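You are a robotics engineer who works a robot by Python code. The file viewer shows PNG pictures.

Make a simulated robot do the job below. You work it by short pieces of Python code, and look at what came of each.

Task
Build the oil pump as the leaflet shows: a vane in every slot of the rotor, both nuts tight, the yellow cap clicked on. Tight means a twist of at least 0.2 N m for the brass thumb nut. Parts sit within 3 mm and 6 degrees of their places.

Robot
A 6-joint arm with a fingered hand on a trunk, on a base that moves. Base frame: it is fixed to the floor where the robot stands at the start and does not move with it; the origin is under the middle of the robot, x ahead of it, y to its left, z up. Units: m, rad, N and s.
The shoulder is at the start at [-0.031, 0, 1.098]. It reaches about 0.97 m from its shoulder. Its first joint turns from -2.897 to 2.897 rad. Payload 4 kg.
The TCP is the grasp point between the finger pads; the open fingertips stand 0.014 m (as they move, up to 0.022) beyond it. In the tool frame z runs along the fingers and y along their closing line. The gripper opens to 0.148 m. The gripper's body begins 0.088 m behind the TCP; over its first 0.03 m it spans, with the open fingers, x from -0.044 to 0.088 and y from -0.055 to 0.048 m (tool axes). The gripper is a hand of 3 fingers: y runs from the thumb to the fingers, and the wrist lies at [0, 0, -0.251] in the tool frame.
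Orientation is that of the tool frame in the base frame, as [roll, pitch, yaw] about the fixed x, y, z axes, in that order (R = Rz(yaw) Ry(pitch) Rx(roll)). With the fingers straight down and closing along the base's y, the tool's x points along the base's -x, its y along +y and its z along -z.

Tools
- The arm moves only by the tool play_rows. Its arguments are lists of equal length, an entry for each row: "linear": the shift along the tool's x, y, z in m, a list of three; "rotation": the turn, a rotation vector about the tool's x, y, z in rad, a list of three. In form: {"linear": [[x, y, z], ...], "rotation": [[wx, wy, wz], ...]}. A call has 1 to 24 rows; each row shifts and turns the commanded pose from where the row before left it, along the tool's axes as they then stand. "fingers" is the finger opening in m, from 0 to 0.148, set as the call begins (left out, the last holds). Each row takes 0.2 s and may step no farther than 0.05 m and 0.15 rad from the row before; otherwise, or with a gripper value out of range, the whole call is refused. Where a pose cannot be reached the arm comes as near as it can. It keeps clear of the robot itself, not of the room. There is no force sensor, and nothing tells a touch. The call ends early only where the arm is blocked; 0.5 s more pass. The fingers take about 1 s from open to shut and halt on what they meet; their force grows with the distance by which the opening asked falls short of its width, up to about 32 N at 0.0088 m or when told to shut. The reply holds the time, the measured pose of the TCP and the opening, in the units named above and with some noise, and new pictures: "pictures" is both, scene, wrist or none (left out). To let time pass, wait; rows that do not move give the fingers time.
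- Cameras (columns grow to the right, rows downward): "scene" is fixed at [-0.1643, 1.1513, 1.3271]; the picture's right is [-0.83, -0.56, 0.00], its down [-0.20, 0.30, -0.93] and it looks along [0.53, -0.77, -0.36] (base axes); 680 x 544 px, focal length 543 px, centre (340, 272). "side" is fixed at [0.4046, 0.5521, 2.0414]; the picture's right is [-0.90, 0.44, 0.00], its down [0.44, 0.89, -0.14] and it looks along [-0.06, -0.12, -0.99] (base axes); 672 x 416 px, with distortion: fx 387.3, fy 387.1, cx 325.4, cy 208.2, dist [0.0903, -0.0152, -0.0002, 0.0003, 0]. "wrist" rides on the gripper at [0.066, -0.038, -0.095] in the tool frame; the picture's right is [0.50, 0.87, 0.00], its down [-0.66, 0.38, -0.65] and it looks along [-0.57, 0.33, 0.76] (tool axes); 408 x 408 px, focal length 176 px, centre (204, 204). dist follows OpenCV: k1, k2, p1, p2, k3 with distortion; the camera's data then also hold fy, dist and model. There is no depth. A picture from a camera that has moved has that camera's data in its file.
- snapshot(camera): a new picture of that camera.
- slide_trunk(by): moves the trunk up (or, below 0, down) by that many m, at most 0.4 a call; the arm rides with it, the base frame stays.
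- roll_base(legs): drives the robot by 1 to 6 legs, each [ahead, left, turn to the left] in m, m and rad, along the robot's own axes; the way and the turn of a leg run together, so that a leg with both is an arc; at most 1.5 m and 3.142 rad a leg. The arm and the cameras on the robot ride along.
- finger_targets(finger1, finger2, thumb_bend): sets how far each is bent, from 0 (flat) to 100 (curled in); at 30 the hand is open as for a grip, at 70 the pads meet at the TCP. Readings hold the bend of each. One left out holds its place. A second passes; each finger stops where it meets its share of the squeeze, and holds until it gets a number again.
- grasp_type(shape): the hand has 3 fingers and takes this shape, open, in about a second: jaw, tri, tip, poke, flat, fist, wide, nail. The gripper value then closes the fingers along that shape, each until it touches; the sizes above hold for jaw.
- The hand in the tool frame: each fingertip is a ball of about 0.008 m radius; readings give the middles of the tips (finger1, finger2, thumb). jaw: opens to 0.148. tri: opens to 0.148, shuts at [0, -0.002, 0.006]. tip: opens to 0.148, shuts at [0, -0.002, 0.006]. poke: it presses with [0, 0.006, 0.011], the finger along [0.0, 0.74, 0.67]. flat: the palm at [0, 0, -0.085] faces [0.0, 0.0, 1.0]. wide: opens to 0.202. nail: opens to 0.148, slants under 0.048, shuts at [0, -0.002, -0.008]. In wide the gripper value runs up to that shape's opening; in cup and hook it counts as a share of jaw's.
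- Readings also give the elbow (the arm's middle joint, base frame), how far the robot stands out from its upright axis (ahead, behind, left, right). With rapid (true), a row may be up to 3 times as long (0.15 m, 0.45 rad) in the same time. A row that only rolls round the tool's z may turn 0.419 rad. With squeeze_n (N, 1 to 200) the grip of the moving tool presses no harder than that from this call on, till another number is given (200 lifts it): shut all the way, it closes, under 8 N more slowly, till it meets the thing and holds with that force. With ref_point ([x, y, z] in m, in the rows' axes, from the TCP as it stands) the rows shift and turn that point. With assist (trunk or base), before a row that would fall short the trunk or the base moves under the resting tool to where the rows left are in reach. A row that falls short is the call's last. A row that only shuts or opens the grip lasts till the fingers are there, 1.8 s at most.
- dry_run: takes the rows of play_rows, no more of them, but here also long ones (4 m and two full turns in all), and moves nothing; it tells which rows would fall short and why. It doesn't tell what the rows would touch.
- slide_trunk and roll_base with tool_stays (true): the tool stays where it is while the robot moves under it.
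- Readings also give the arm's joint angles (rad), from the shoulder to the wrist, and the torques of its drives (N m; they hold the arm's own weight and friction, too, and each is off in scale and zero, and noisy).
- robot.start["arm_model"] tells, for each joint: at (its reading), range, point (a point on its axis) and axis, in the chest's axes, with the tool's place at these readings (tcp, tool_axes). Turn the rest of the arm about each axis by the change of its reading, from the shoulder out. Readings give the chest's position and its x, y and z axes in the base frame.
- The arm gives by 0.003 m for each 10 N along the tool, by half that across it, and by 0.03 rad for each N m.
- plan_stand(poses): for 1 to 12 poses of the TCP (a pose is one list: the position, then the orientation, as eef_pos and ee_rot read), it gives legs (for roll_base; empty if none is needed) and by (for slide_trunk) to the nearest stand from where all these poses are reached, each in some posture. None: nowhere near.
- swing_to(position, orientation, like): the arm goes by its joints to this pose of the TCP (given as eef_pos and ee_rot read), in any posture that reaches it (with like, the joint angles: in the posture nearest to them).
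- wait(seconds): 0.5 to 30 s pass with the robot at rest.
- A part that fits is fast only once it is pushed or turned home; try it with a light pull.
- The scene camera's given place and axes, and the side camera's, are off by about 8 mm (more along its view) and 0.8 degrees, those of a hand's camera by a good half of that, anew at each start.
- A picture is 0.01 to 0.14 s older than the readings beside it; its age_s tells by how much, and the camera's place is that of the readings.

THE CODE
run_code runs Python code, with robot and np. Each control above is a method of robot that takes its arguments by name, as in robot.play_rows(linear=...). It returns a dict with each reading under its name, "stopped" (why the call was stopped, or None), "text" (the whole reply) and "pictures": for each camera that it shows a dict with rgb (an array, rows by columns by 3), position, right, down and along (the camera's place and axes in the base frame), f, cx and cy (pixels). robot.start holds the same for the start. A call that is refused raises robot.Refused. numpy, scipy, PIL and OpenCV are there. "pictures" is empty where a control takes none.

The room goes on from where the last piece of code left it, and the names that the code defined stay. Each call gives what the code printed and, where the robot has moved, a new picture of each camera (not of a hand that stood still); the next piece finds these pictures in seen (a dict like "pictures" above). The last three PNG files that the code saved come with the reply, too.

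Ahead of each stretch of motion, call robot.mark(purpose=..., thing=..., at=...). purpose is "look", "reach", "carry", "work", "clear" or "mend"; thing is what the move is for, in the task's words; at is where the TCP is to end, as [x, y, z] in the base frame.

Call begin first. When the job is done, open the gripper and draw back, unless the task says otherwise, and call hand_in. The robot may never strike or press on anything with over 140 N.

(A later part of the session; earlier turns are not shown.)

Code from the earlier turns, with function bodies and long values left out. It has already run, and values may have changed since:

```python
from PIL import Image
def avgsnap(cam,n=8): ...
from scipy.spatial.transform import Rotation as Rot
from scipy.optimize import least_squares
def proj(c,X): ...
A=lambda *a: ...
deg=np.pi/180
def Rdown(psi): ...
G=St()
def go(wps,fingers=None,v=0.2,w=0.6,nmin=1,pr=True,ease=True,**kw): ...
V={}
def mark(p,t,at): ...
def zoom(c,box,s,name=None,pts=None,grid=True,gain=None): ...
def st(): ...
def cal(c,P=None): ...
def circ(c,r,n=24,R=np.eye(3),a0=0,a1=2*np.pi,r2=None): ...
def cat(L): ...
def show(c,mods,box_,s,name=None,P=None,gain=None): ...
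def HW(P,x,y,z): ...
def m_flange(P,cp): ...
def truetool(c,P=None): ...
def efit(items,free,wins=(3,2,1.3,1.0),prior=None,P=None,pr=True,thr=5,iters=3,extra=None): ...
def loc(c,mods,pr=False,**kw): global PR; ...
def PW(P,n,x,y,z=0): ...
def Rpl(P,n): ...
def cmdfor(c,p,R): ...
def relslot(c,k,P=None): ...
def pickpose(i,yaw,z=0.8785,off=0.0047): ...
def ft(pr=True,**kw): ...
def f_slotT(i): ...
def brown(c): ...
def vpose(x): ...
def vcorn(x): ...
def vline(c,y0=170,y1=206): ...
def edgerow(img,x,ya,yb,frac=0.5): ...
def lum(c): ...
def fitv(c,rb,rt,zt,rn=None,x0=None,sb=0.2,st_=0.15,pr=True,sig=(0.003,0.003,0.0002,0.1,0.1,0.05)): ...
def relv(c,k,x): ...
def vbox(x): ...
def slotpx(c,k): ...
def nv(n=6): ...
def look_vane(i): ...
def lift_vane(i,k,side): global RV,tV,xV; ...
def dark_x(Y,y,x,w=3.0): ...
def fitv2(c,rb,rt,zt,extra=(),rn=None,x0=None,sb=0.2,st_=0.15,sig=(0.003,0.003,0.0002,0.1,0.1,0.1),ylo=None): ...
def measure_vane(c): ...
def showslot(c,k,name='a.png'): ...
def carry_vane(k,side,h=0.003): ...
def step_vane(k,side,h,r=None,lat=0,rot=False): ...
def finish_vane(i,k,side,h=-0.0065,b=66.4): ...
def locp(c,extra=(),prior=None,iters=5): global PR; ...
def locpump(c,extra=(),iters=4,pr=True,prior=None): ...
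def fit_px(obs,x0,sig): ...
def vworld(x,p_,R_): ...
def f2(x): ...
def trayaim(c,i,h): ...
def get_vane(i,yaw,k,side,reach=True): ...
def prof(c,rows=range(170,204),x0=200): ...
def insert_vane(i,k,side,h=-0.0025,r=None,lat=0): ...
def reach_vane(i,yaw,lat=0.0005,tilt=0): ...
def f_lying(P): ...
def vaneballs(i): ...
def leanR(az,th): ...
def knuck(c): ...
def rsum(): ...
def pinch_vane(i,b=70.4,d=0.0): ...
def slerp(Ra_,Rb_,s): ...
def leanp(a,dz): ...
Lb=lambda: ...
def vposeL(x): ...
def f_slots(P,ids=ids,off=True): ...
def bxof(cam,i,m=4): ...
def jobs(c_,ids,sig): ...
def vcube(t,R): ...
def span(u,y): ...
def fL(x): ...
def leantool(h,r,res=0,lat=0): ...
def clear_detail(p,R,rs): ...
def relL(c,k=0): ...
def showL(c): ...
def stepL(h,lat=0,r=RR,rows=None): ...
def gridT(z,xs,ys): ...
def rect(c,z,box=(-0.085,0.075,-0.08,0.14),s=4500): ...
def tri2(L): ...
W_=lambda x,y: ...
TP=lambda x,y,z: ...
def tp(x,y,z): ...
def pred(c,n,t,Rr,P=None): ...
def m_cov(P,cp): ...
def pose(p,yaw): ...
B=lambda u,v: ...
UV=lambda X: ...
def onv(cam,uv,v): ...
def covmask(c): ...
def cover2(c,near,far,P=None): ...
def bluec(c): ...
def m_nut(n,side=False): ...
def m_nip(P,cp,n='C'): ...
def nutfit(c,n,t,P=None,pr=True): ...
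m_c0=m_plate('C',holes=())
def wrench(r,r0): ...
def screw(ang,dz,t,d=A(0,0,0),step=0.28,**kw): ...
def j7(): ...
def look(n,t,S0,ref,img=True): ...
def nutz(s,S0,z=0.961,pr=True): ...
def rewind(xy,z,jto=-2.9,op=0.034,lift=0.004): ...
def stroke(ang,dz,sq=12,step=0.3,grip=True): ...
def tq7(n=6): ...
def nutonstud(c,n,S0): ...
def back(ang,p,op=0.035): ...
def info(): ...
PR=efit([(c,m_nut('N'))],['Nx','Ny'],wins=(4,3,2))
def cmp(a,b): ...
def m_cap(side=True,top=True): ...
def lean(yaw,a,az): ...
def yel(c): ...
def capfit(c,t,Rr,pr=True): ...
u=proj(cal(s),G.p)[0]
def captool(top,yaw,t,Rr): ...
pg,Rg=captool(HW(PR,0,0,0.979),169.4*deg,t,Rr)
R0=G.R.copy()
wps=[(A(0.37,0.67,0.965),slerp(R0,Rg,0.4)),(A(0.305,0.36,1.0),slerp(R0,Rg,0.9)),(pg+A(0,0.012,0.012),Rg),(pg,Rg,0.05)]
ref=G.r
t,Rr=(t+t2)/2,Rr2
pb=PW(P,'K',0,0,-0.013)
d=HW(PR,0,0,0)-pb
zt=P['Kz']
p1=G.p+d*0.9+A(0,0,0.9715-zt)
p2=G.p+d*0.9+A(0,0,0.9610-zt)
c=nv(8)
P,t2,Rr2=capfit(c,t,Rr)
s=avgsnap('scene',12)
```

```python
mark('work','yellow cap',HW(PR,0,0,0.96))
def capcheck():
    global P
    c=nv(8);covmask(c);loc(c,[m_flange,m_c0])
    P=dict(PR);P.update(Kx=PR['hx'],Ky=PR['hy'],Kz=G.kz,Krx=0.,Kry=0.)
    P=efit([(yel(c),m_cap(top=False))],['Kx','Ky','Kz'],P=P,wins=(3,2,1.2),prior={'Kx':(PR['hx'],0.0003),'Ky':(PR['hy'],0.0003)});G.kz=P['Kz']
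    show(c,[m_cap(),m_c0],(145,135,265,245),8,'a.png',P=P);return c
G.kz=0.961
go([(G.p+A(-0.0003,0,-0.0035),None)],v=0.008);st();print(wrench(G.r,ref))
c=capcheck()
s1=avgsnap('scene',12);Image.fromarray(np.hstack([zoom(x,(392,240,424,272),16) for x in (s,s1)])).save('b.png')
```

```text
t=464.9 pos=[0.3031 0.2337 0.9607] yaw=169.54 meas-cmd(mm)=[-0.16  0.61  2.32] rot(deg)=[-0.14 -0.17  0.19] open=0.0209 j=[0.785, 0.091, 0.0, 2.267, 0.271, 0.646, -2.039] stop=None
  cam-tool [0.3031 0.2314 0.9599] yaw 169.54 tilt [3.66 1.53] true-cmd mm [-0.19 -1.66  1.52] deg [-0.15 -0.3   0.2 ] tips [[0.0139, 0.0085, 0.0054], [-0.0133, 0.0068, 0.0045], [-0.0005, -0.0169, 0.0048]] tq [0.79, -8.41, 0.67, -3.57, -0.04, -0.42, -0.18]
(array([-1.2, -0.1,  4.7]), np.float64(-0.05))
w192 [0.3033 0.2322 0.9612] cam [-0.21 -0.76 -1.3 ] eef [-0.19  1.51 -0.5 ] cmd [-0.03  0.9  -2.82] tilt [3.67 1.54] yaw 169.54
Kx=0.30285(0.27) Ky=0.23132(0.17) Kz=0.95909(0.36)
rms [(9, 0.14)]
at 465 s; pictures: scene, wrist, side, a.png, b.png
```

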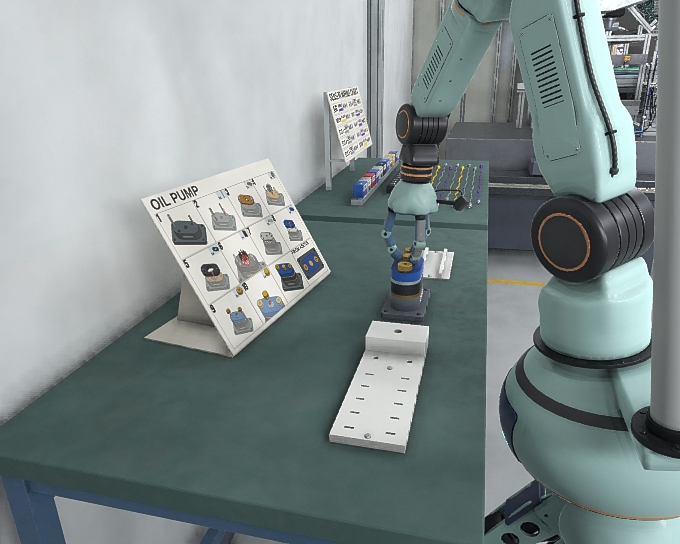

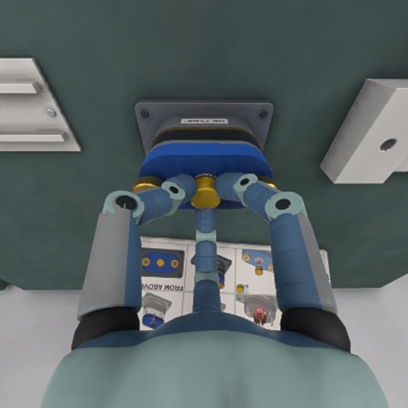

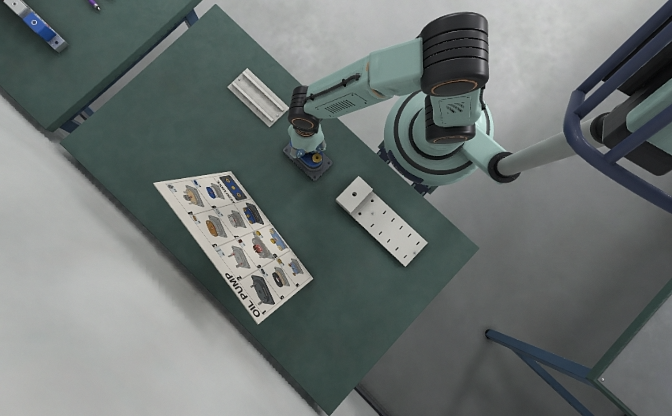

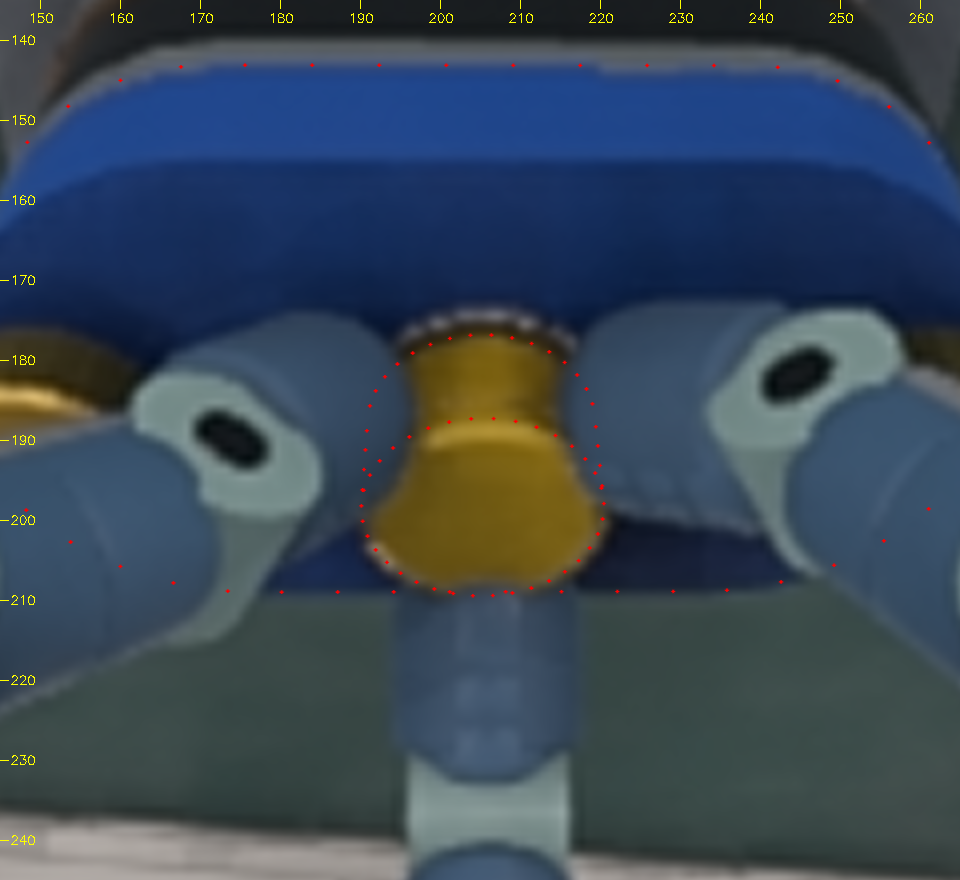

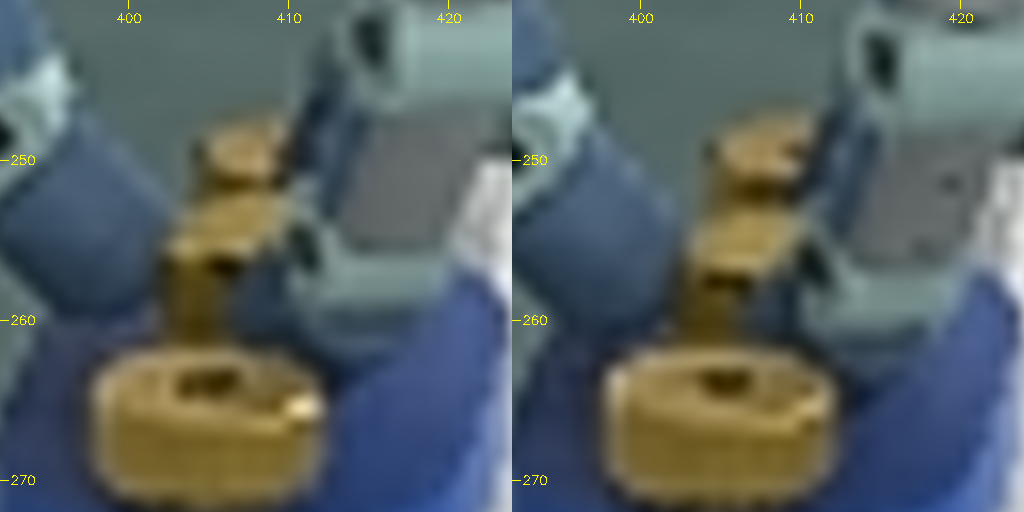

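```python
go([(G.p+A(-0.0002,0,-0.004),None)],v=0.008);st();print(wrench(G.r,ref))
c=capcheck()
s2=avgsnap('scene',12);Image.fromarray(np.hstack([zoom(x,(392,240,424,272),16) for x in (s1,s2)])).save('b.png')
```

```text
t=466.4 pos=[0.3027 0.234  0.9591] yaw=169.54 meas-cmd(mm)=[-0.36  0.91  4.72] rot(deg)=[-0.14 -0.17  0.19] open=0.02 j=[0.784, 0.094, 0.0, 2.267, 0.272, 0.641, -2.04] stop=None
  cam-tool [0.3039 0.2331 0.9594] yaw 169.61 tilt [3.62 1.56] true-cmd mm [ 0.81 -0.02  4.98] deg [-0.12 -0.25  0.27] tips [[0.0122, 0.0088, 0.0044], [-0.0114, 0.0062, 0.0041], [-0.0005, -0.0169, 0.0048]] tq [1.36, -5.94, 0.68, -1.32, -0.56, -0.22, -0.21]
(array([ 1.1,  1.9, 10.9]), np.float64(-0.08))
w193 [0.3042 0.2325 0.9595] cam [-0.3   0.61 -0.1 ] eef [-1.48  1.54 -0.36] cmd [-1.12  0.63 -5.08] tilt [3.63 1.57] yaw 169.6
Kx=0.30276(0.27) Ky=0.23125(0.17) Kz=0.95807(0.37)
rms [(10, 0.15)]
at 466 s; pictures: scene, wrist, side, a.png, b.png
```

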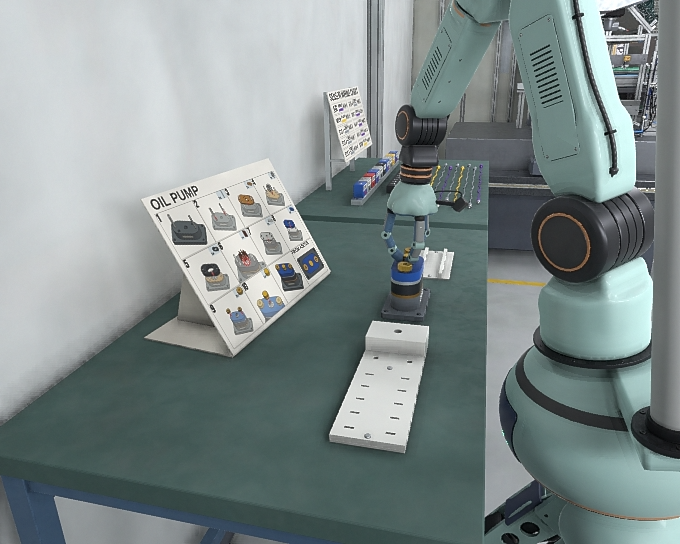

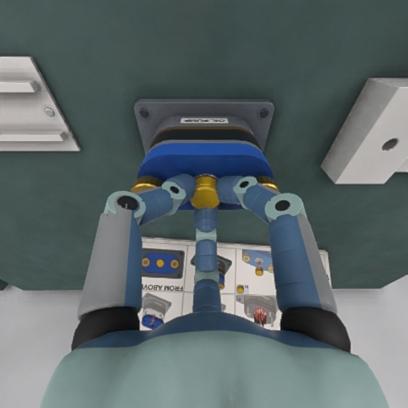

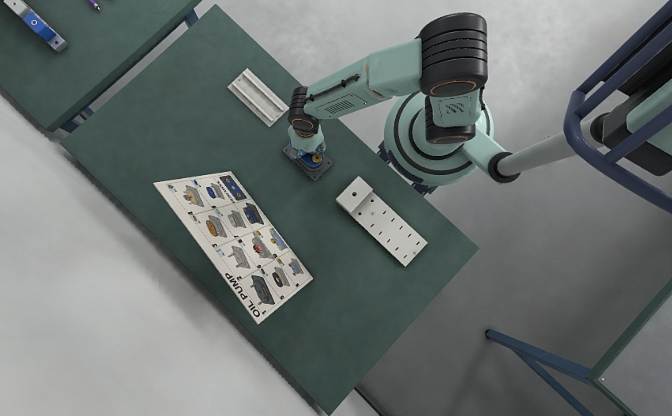

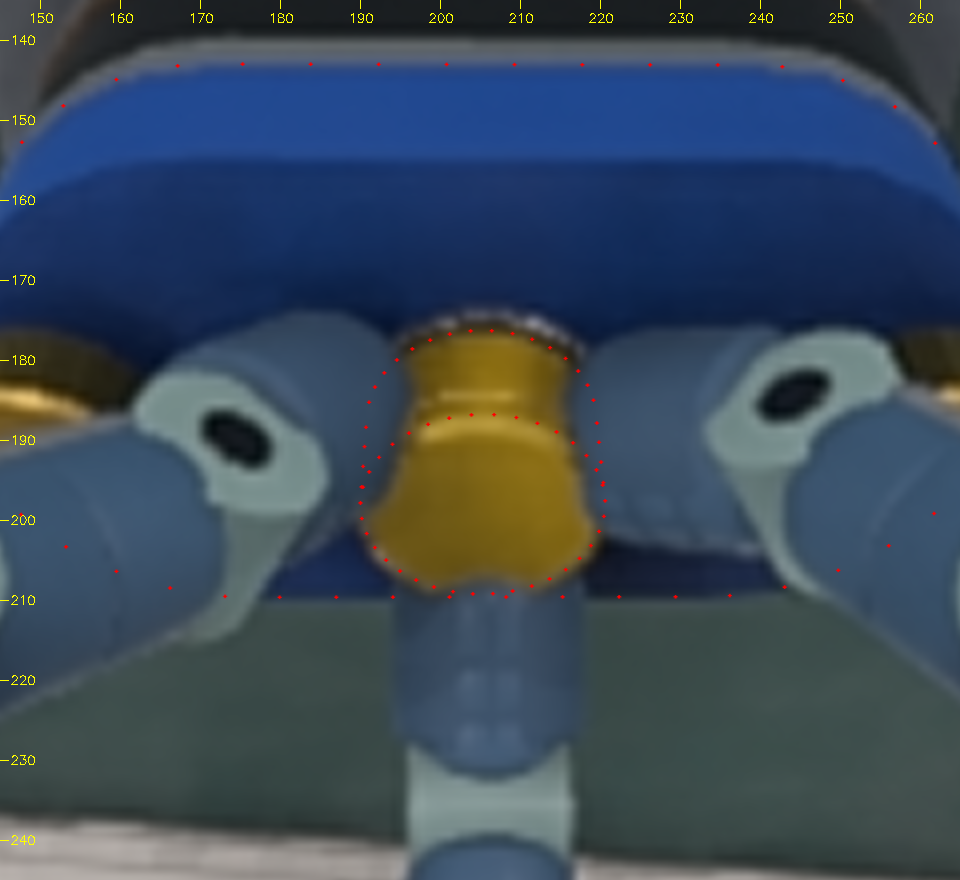

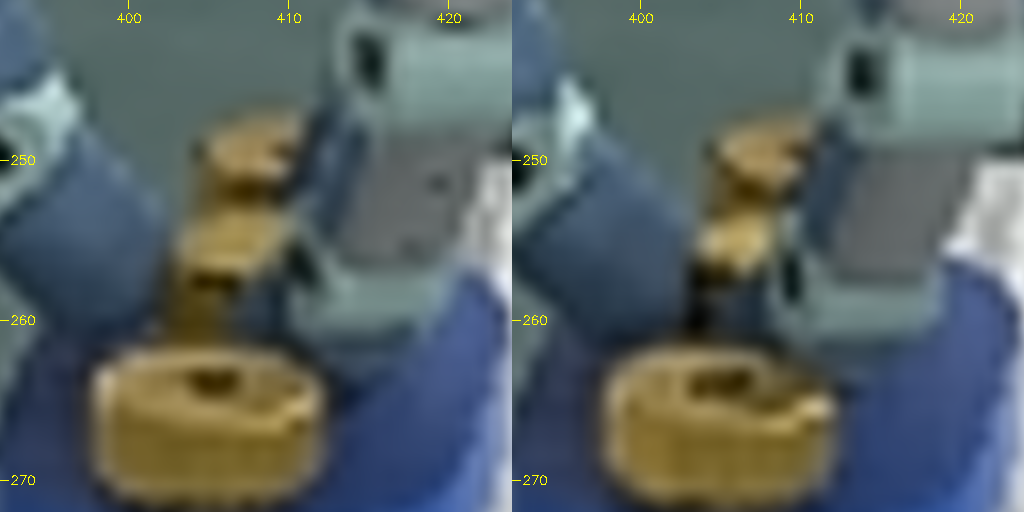

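```python
go([(G.p+A(0,0,0.006),None)],v=0.012);st();print(wrench(G.r,ref))
c=capcheck()
s3=avgsnap('scene',12);Image.fromarray(np.hstack([zoom(x,(392,240,424,272),16) for x in (s2,s3)])).save('b.png')
```

```text
t=467.7 pos=[0.3039 0.232  0.9629] yaw=169.54 meas-cmd(mm)=[ 0.84 -1.09  2.52] rot(deg)=[-0.14 -0.17  0.19] open=0.0193 j=[0.787, 0.086, 0.0, 2.265, 0.269, 0.651, -2.039] stop=None
  cam-tool [0.304  0.2316 0.9632] yaw 169.64 tilt [3.73 1.6 ] true-cmd mm [ 0.98 -1.51  2.85] deg [-0.08 -0.37  0.3 ] tips [[0.011, 0.0092, 0.0043], [-0.0082, 0.0042, 0.0032], [0.0004, -0.0183, 0.0064]] tq [0.5, -7.86, 0.57, -2.97, -0.18, -0.21, -0.18]
(array([-0.2, -0.1,  5.7]), np.float64(-0.05))
w194 [0.3033 0.2317 0.9634] cam [ 0.77 -0.13 -0.2 ] eef [ 0.63  0.29 -0.53] cmd [-0.21  1.38 -3.05] tilt [3.73 1.62] yaw 169.63
Kx=0.30304(0.29) Ky=0.23057(0.16) Kz=0.95894(0.46)
rms [(13, 0.71)]
at 468 s; pictures: scene, wrist, side, a.png, b.png
```

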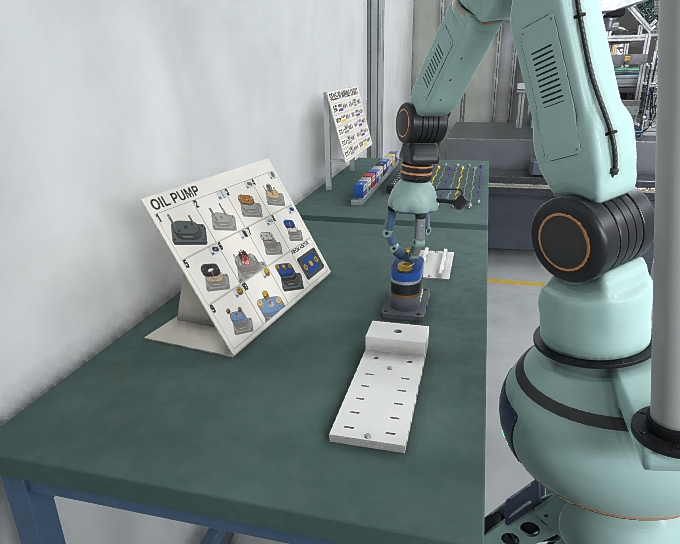

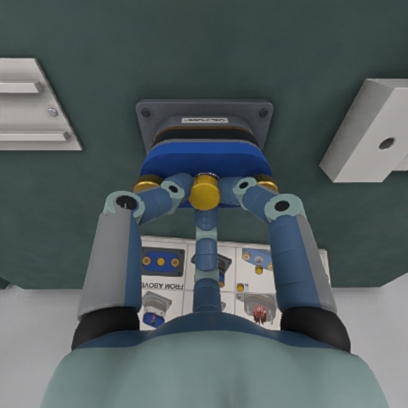

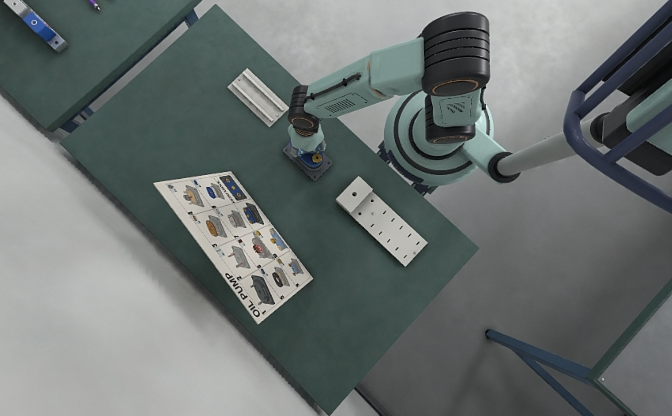

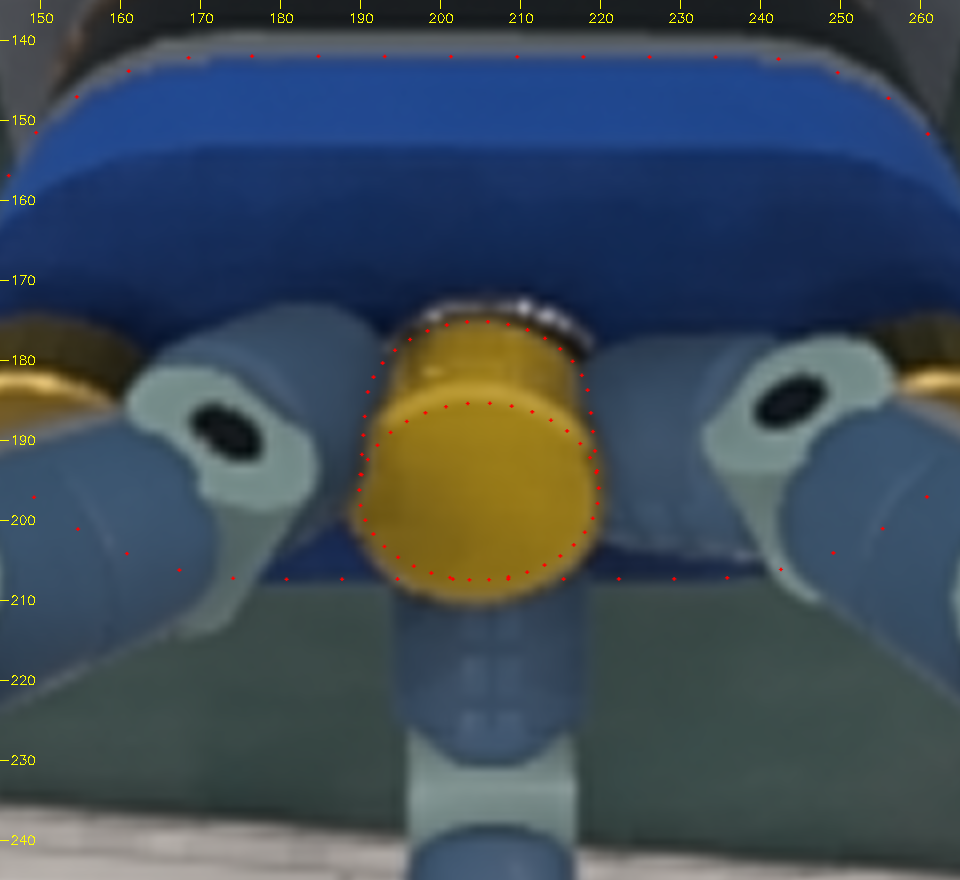

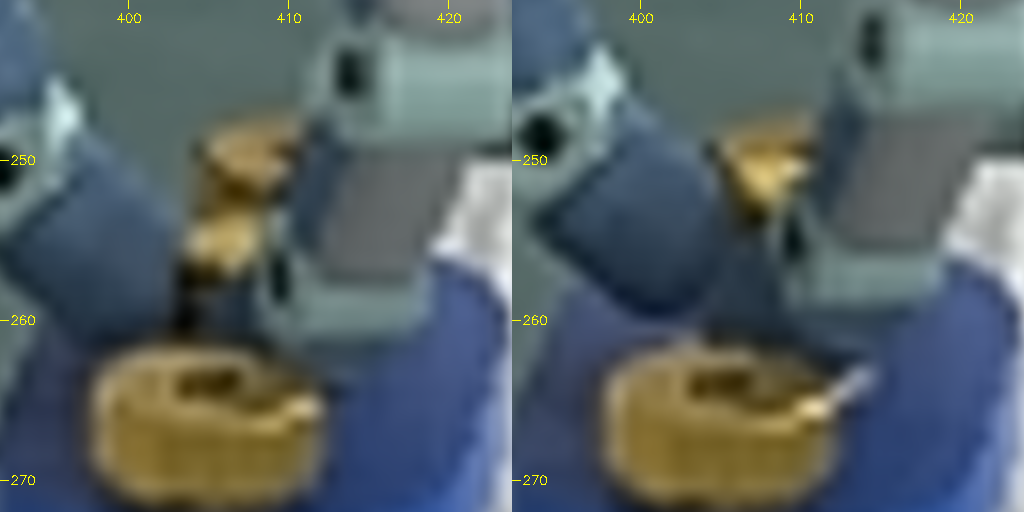

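```python
c=V['w194'];cam=cal(c)
P=dict(PR);P.update(Kx=PR['hx']-0.003,Ky=PR['hy']-0.002,Kz=0.966,Krx=0.1,Kry=-0.3)
Sx=cal(s3)
def f(x):
    P.update(zip(('Kx','Ky','Kz','Krx','Kry'),x));X=circ(PW(P,'K',0,0),P['KR'],72,Rpl(P,'K'))[0];u=proj(cam,X);ub=proj(cam,X-Rpl(P,'K')[:,2]*0.013)
    return [u[:,0].min()-188.7,u[:,0].max()-220.3,u[:,1].min()-182.7,u[:,1].max()-210.5,ub[:,1].min()-175,(ub[ub[:,1].argmin(),0]-204.3)*0.5]
r=least_squares(f,[P[k] for k in ('Kx','Ky','Kz','Krx','Kry')]);print(r.x,np.round(f(r.x),2))
P=efit([(yel(c),m_cap(top=False)),(c,m_cap(side=False))],['Kx','Ky','Kz','Krx','Kry'],P=P,wins=(1.5,1),prior={'Krx':(P['Krx'],0.2),'Kry':(P['Kry'],0.2)})
print('top',((PW(P,'K',0,0)-HW(PR,0,0,0))*1000).round(1),'bottom',((PW(P,'K',0,0,-0.013)-HW(PR,0,0,0))*1000).round(1),'tilt',np.degrees(np.arccos(Rpl(P,'K')[2,2])))
p_,R_=truetool(c);print([((p_+R_@np.array(x)-HW(PR,0,0,0))*1000).round(1) for x in G.r['fingertips']])
show(c,[m_cap()],(165,160,245,235),12,'a.png',P=P);
s3=avgsnap('scene',24);Image.fromarray(np.hstack([zoom(s3,(392,238,424,270),18),zoom(s3,(392,238,424,270),18,pts=proj(Sx,cat(m_cap()(P,Sx['position']))[0]))])).save('b.png')
d=avgsnap('side',24);zoom(d,(285,125,335,175),16,'c.png');
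```

```text
[ 0.2973  0.2282  0.9658  0.0283 -0.2074] [-0.19  0.22  0.01 -0.2   0.19 -0.04]
Kx=0.29719(0.39) Ky=0.22817(0.16) Kz=0.96587(0.50) Krx=0.08497(23.97) Kry=-0.17800(10.84)
rms [(15, 0.2), (14, 0.29)]
top [ -5.7  -3.  965.9] bottom [ -3.4  -1.9 953.1] tilt 11.300948810090789
[array([ -8.5,  11.7, 958.9]), array([  9.4,   3.3, 960.9]), array([ -2.9, -17.2, 956.3])]
at 468 s; pictures: a.png, b.png, c.png
```

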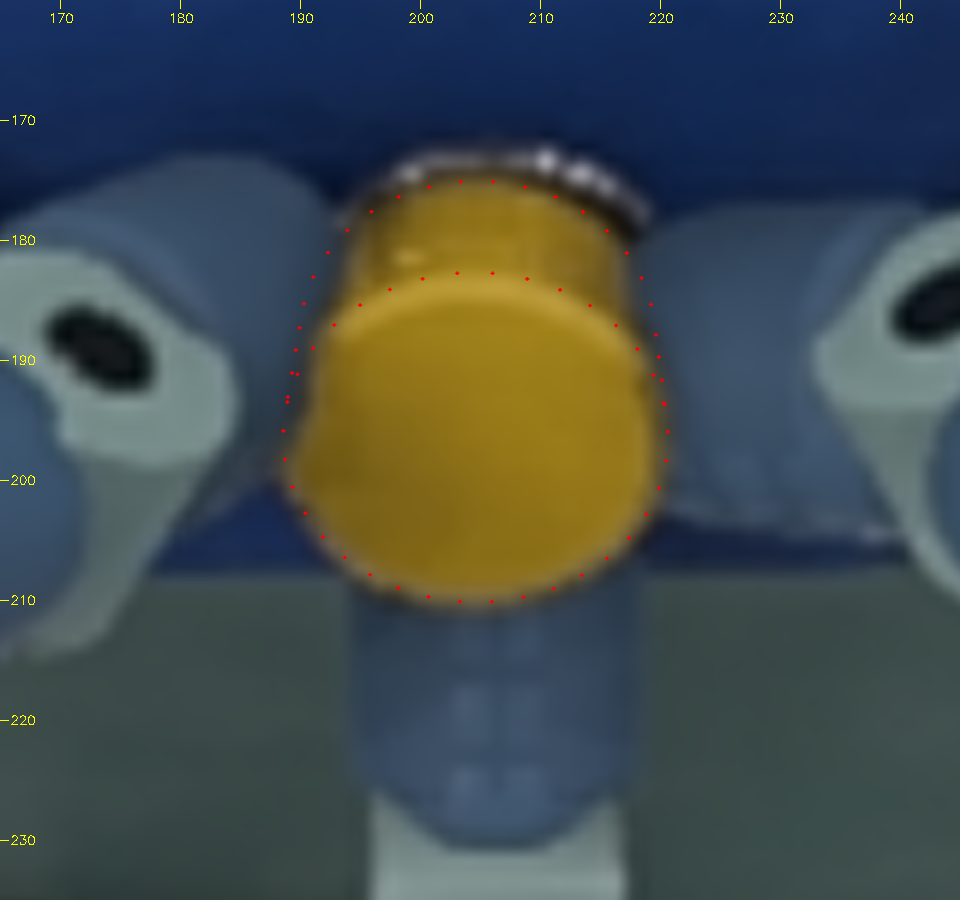

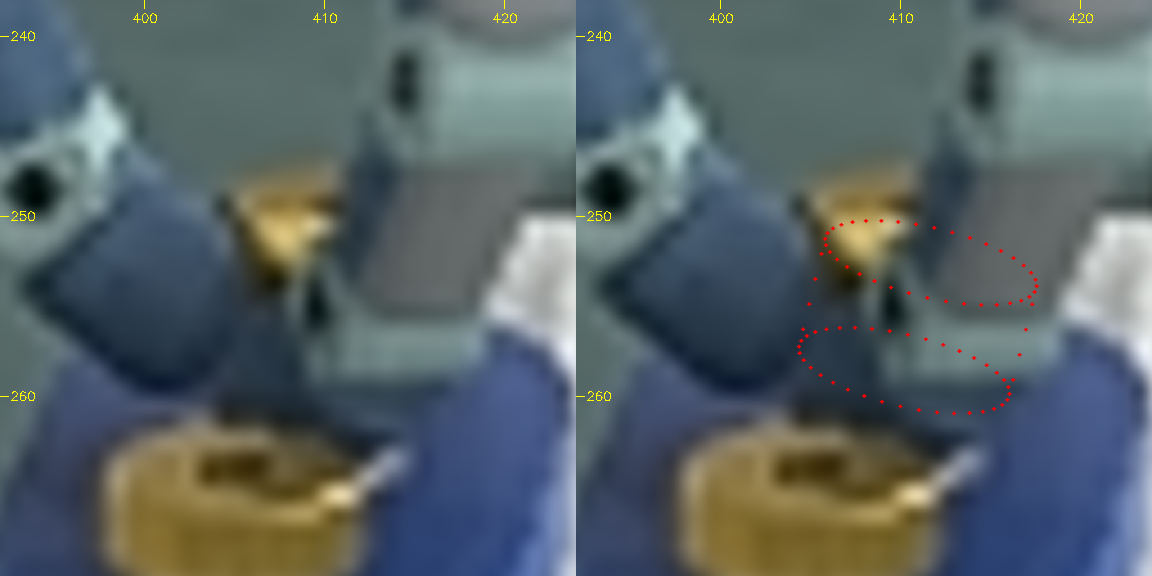

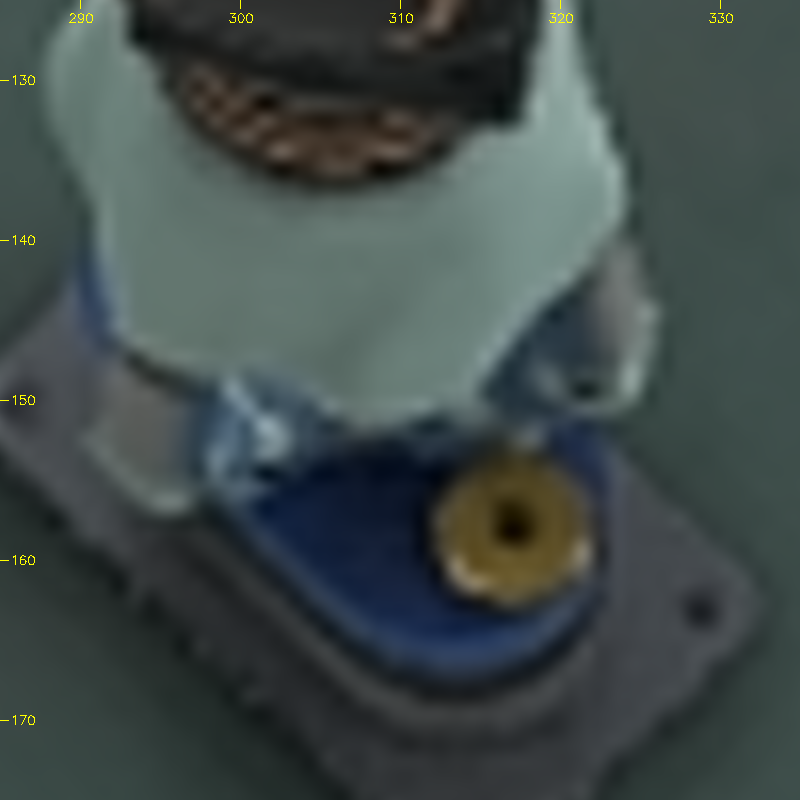

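```python
mark('mend','yellow cap',HW(PR,0,0,0.972))
tK=R_.T@(PW(P,'K',0,0)-p_);RrK=R_.T@Rpl(P,'K')
go([(G.p+A(0.001,0.0005,0.010),None)],v=0.02,squeeze_n=5);st();print(wrench(G.r,ref))
c=nv(8);covmask(c);loc(c,[m_flange,m_c0])
zoom(c,(165,150,245,235),11,'a.png');
s4=avgsnap('scene',16);zoom(s4,(385,225,431,272),18,'b.png');
```

```text
t=469.1 pos=[0.3031 0.2342 0.9716] yaw=169.54 meas-cmd(mm)=[-0.96  0.61  1.22] rot(deg)=[-0.14 -0.17  0.19] open=0.0171 j=[0.785, 0.068, 0.0, 2.257, 0.258, 0.679, -2.025] stop=None
  cam-tool [0.3042 0.2343 0.9711] yaw 169.50 tilt [3.54 1.6 ] true-cmd mm [0.13 0.72 0.69] deg [-0.07 -0.17  0.16] tips [[0.0109, 0.0091, 0.005], [-0.0075, 0.0051, 0.0042], [-0.0002, -0.0169, 0.0058]] tq [0.74, -9.02, 0.44, -4.62, -0.12, -0.3, -0.14]
(array([-0.5, -0. ,  0.9]), np.float64(-0.01))
w195 [0.3041 0.2329 0.9719] cam [ 0.1   1.41 -0.84] eef [-1.   1.3 -0.3] cmd [-0.04  0.69 -1.53] tilt [3.55 1.6 ] yaw 169.5
at 469 s; pictures: scene, wrist, side, a.png, b.png
```

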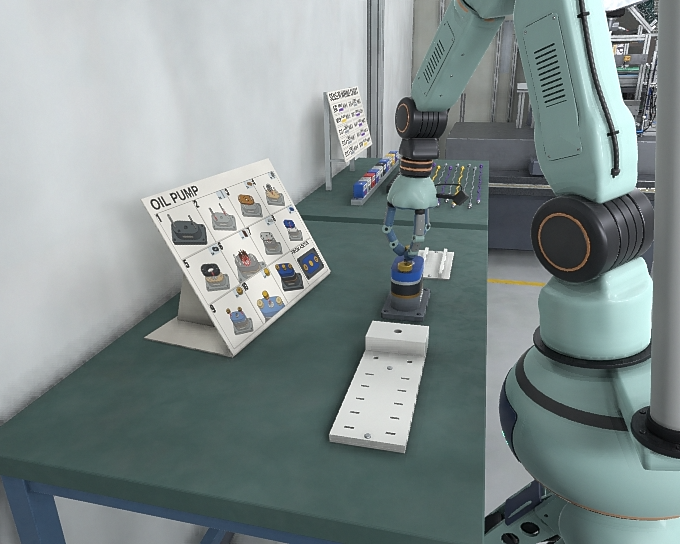

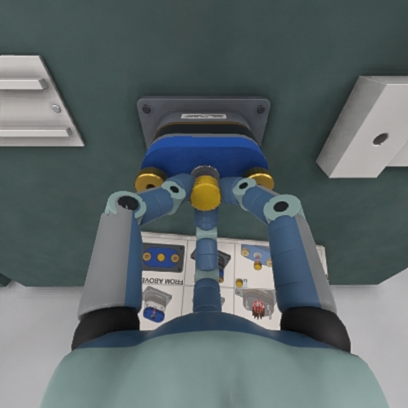

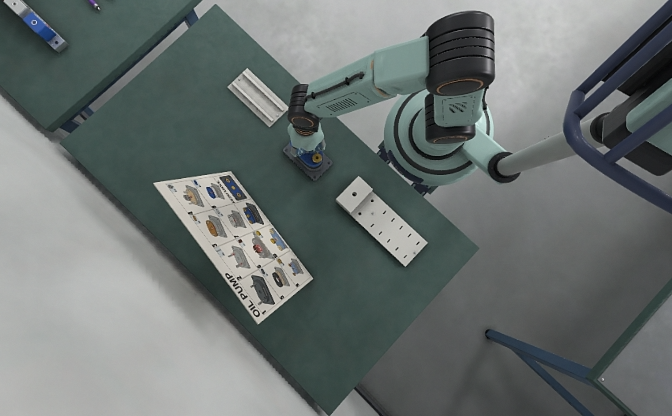

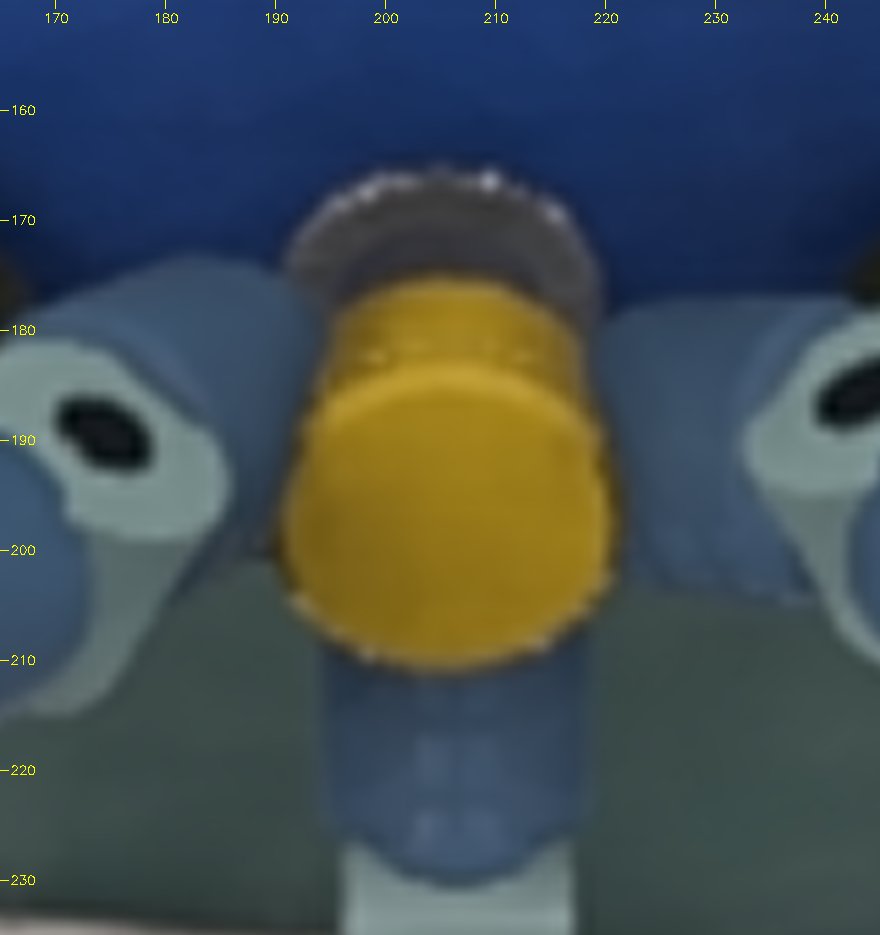

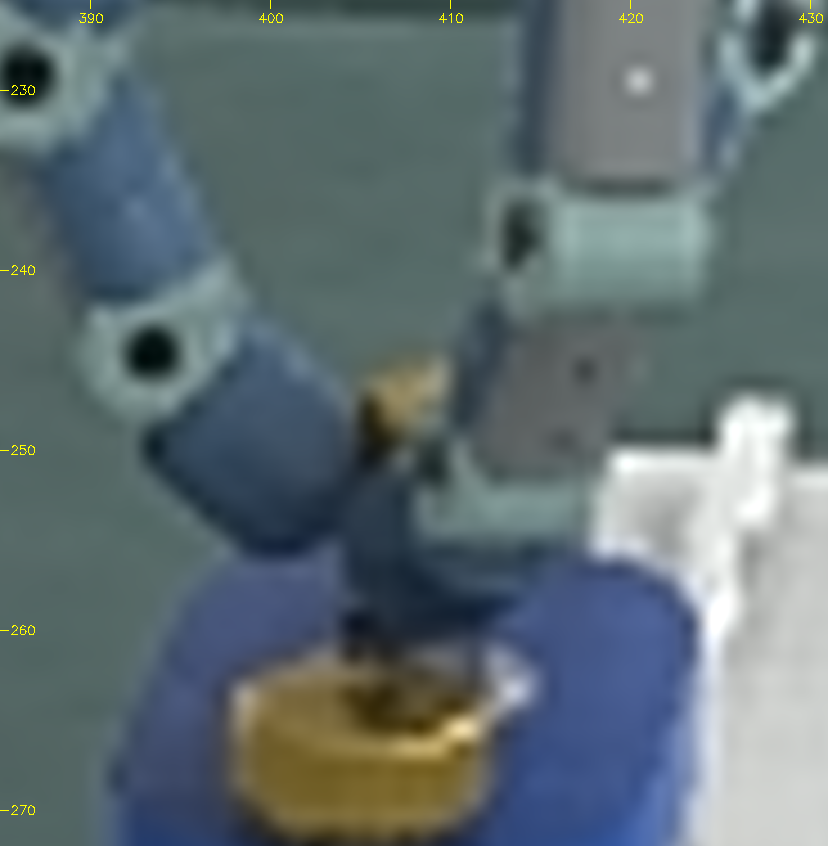

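```python
P=pred(c,'K',tK,RrK);cam=cal(c)
def f(x):
    P.update(zip(('Kx','Ky','Kz','Krx','Kry'),x));X=circ(PW(P,'K',0,0),P['KR'],72,Rpl(P,'K'))[0];u=proj(cam,X);ub=proj(cam,X-Rpl(P,'K')[:,2]*0.013)
    return [u[:,0].min()-190.2,u[:,0].max()-221.2,u[:,1].min()-182.9,u[:,1].max()-211.1,ub[:,1].min()-175.1,(ub[ub[:,1].argmin(),0]-206)*0.5]
r=least_squares(f,[P[k] for k in ('Kx','Ky','Kz','Krx','Kry')]);print(r.x,np.round(f(r.x),2))
P=efit([(yel(c),m_cap(top=False)),(c,m_cap(side=False))],['Kx','Ky','Kz','Krx','Kry'],P=P,wins=(1.5,1),prior={'Krx':(P['Krx'],0.1),'Kry':(P['Kry'],0.1)})
print('top',((PW(P,'K',0,0)-HW(PR,0,0,0))*1000).round(1),'bottom',((PW(P,'K',0,0,-0.013)-HW(PR,0,0,0))*1000).round(1),'tilt',np.degrees(np.arccos(Rpl(P,'K')[2,2])))
p_,R_=truetool(c);tK=R_.T@(PW(P,'K',0,0)-p_);RrK=R_.T@Rpl(P,'K');print(tK*1000,-RrK[:,2])
print('tips in cap frame',[(RrK.T@(np.array(x)-tK)*1000).round(1) for x in G.r['fingertips']])
show(c,[m_cap()],(165,160,245,235),12,'a.png',P=P);
Sx=cal(s4);zoom(s4,(392,232,428,268),20,'b.png',pts=proj(Sx,cat(m_cap()(P,Sx['position']))[0]));
```

```text
[ 0.298   0.2301  0.9744  0.1556 -0.1673] [-0.51  0.44  0.02 -0.46  0.44  0.14]
Kx=0.29819(0.35) Ky=0.23029(0.18) Kz=0.97430(0.45) Krx=0.06557(23.60) Kry=-0.19855(11.09)
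rms [(16, 0.24), (15, 0.45)]
top [ -4.7  -0.9 974.3] bottom [ -2.2  -0.1 961.6] tilt 11.980254660574271
[ 5.1982 -3.5389 -2.8258] [-0.127   0.0616  0.99  ]
tips in cap frame [array([-4.4, 13.2, -7.8]), array([12.9,  5.9, -9.1]), array([  1.7, -14.4,  -8.4])]
at 469 s; pictures: a.png, b.png
```

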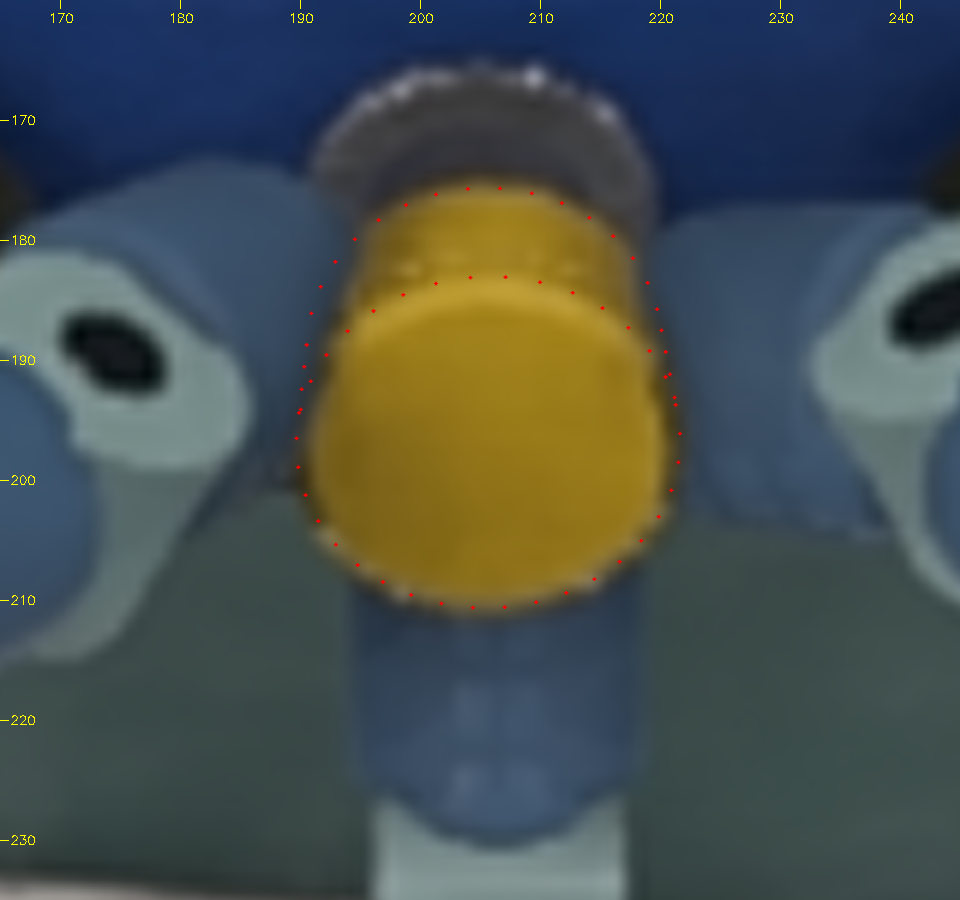

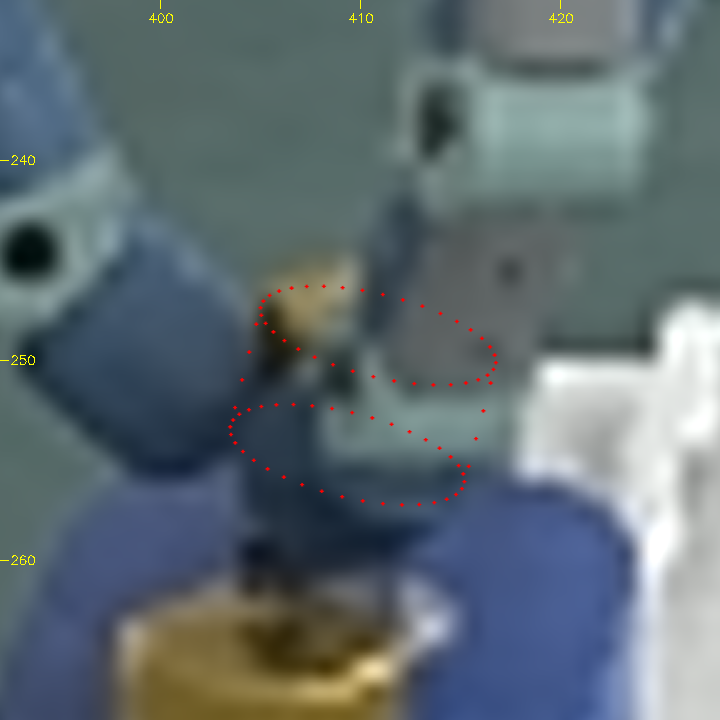

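```python
axK=A(-0.135,0.066,0.99);axK/=np.linalg.norm(axK);cK=A(0.0042,-0.0033,0.005)
Rr0=np.eye(3);Rr0[:,2]=-axK
pt,Rt=captool(HW(PR,0,0,0.9675),169.4*deg,cK,Rr0);p,R=cmdfor(c,pt,Rt);print(p-G.p,R[:,2])
go([(p,R)],v=0.02,w=0.25);st();ref=G.r
c=nv(8);covmask(c);loc(c,[m_flange,m_c0])
P,tK2,RrK2=capfit(c,tK,RrK)
print('top',((PW(P,'K',0,0)-HW(PR,0,0,0))*1000).round(1),'bottom',((PW(P,'K',0,0,-0.013)-HW(PR,0,0,0))*1000).round(1))
p_,R_=truetool(c);print([((p_+R_@np.array(x)-HW(PR,0,0,0))*1000).round(1) for x in G.r['fingertips']])
show(c,[m_cap(),m_nip],(165,150,245,235),11,'a.png',P=P);
s4=avgsnap('scene',16);Sx=cal(s4);zoom(s4,(392,232,428,268),20,'b.png',pts=proj(Sx,cat(m_cap()(P,Sx['position']))[0]));
```

```text
[ 0.0042  0.0009 -0.0002] [-0.1476 -0.0389 -0.9883]
t=470.6 pos=[0.3093 0.2347 0.9725] yaw=169.19 meas-cmd(mm)=[1.01 0.17 2.37] rot(deg)=[-0.23 -0.26  0.26] open=0.0174 j=[0.679, 0.162, 0.0, 2.108, 0.01, 0.873, -1.733] stop=None
  cam-tool [0.3073 0.2343 0.9729] yaw 169.21 tilt [-8.32 -2.48] true-cmd mm [-1.01 -0.18  2.73] deg [-0.22 -0.12  0.28] tips [[0.0109, 0.0091, 0.005], [-0.0075, 0.0051, 0.0042], [-0.0002, -0.0169, 0.0058]] tq [0.92, -10.81, 0.77, -4.38, -0.28, -0.09, -0.18]
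w196 [0.3095 0.2337 0.9731] cam [-2.18  0.67 -0.26] eef [-0.16  1.02 -0.63] cmd [-1.17  0.86 -2.99] tilt [-8.32 -2.49] yaw 169.21
Kx=0.30445(0.21) Ky=0.23115(0.18) Kz=0.97691(0.45) Krx=0.00259(20.19) Kry=0.01273(11.22)
rms [(12, 0.15), (11, 0.16)]
cap in hand [ 4.92 -3.63 -2.9 ] axis [-0.122  0.069  0.99 ]
top [  1.5  -0.  976.9] bottom [  1.4  -0.  963.9]
[array([ -3.2,  13.2, 969. ]), array([ 14.1,   5.9, 967.6]), array([  2.9, -14.4, 968.5])]
at 471 s; pictures: scene, wrist, side, a.png, b.png
```

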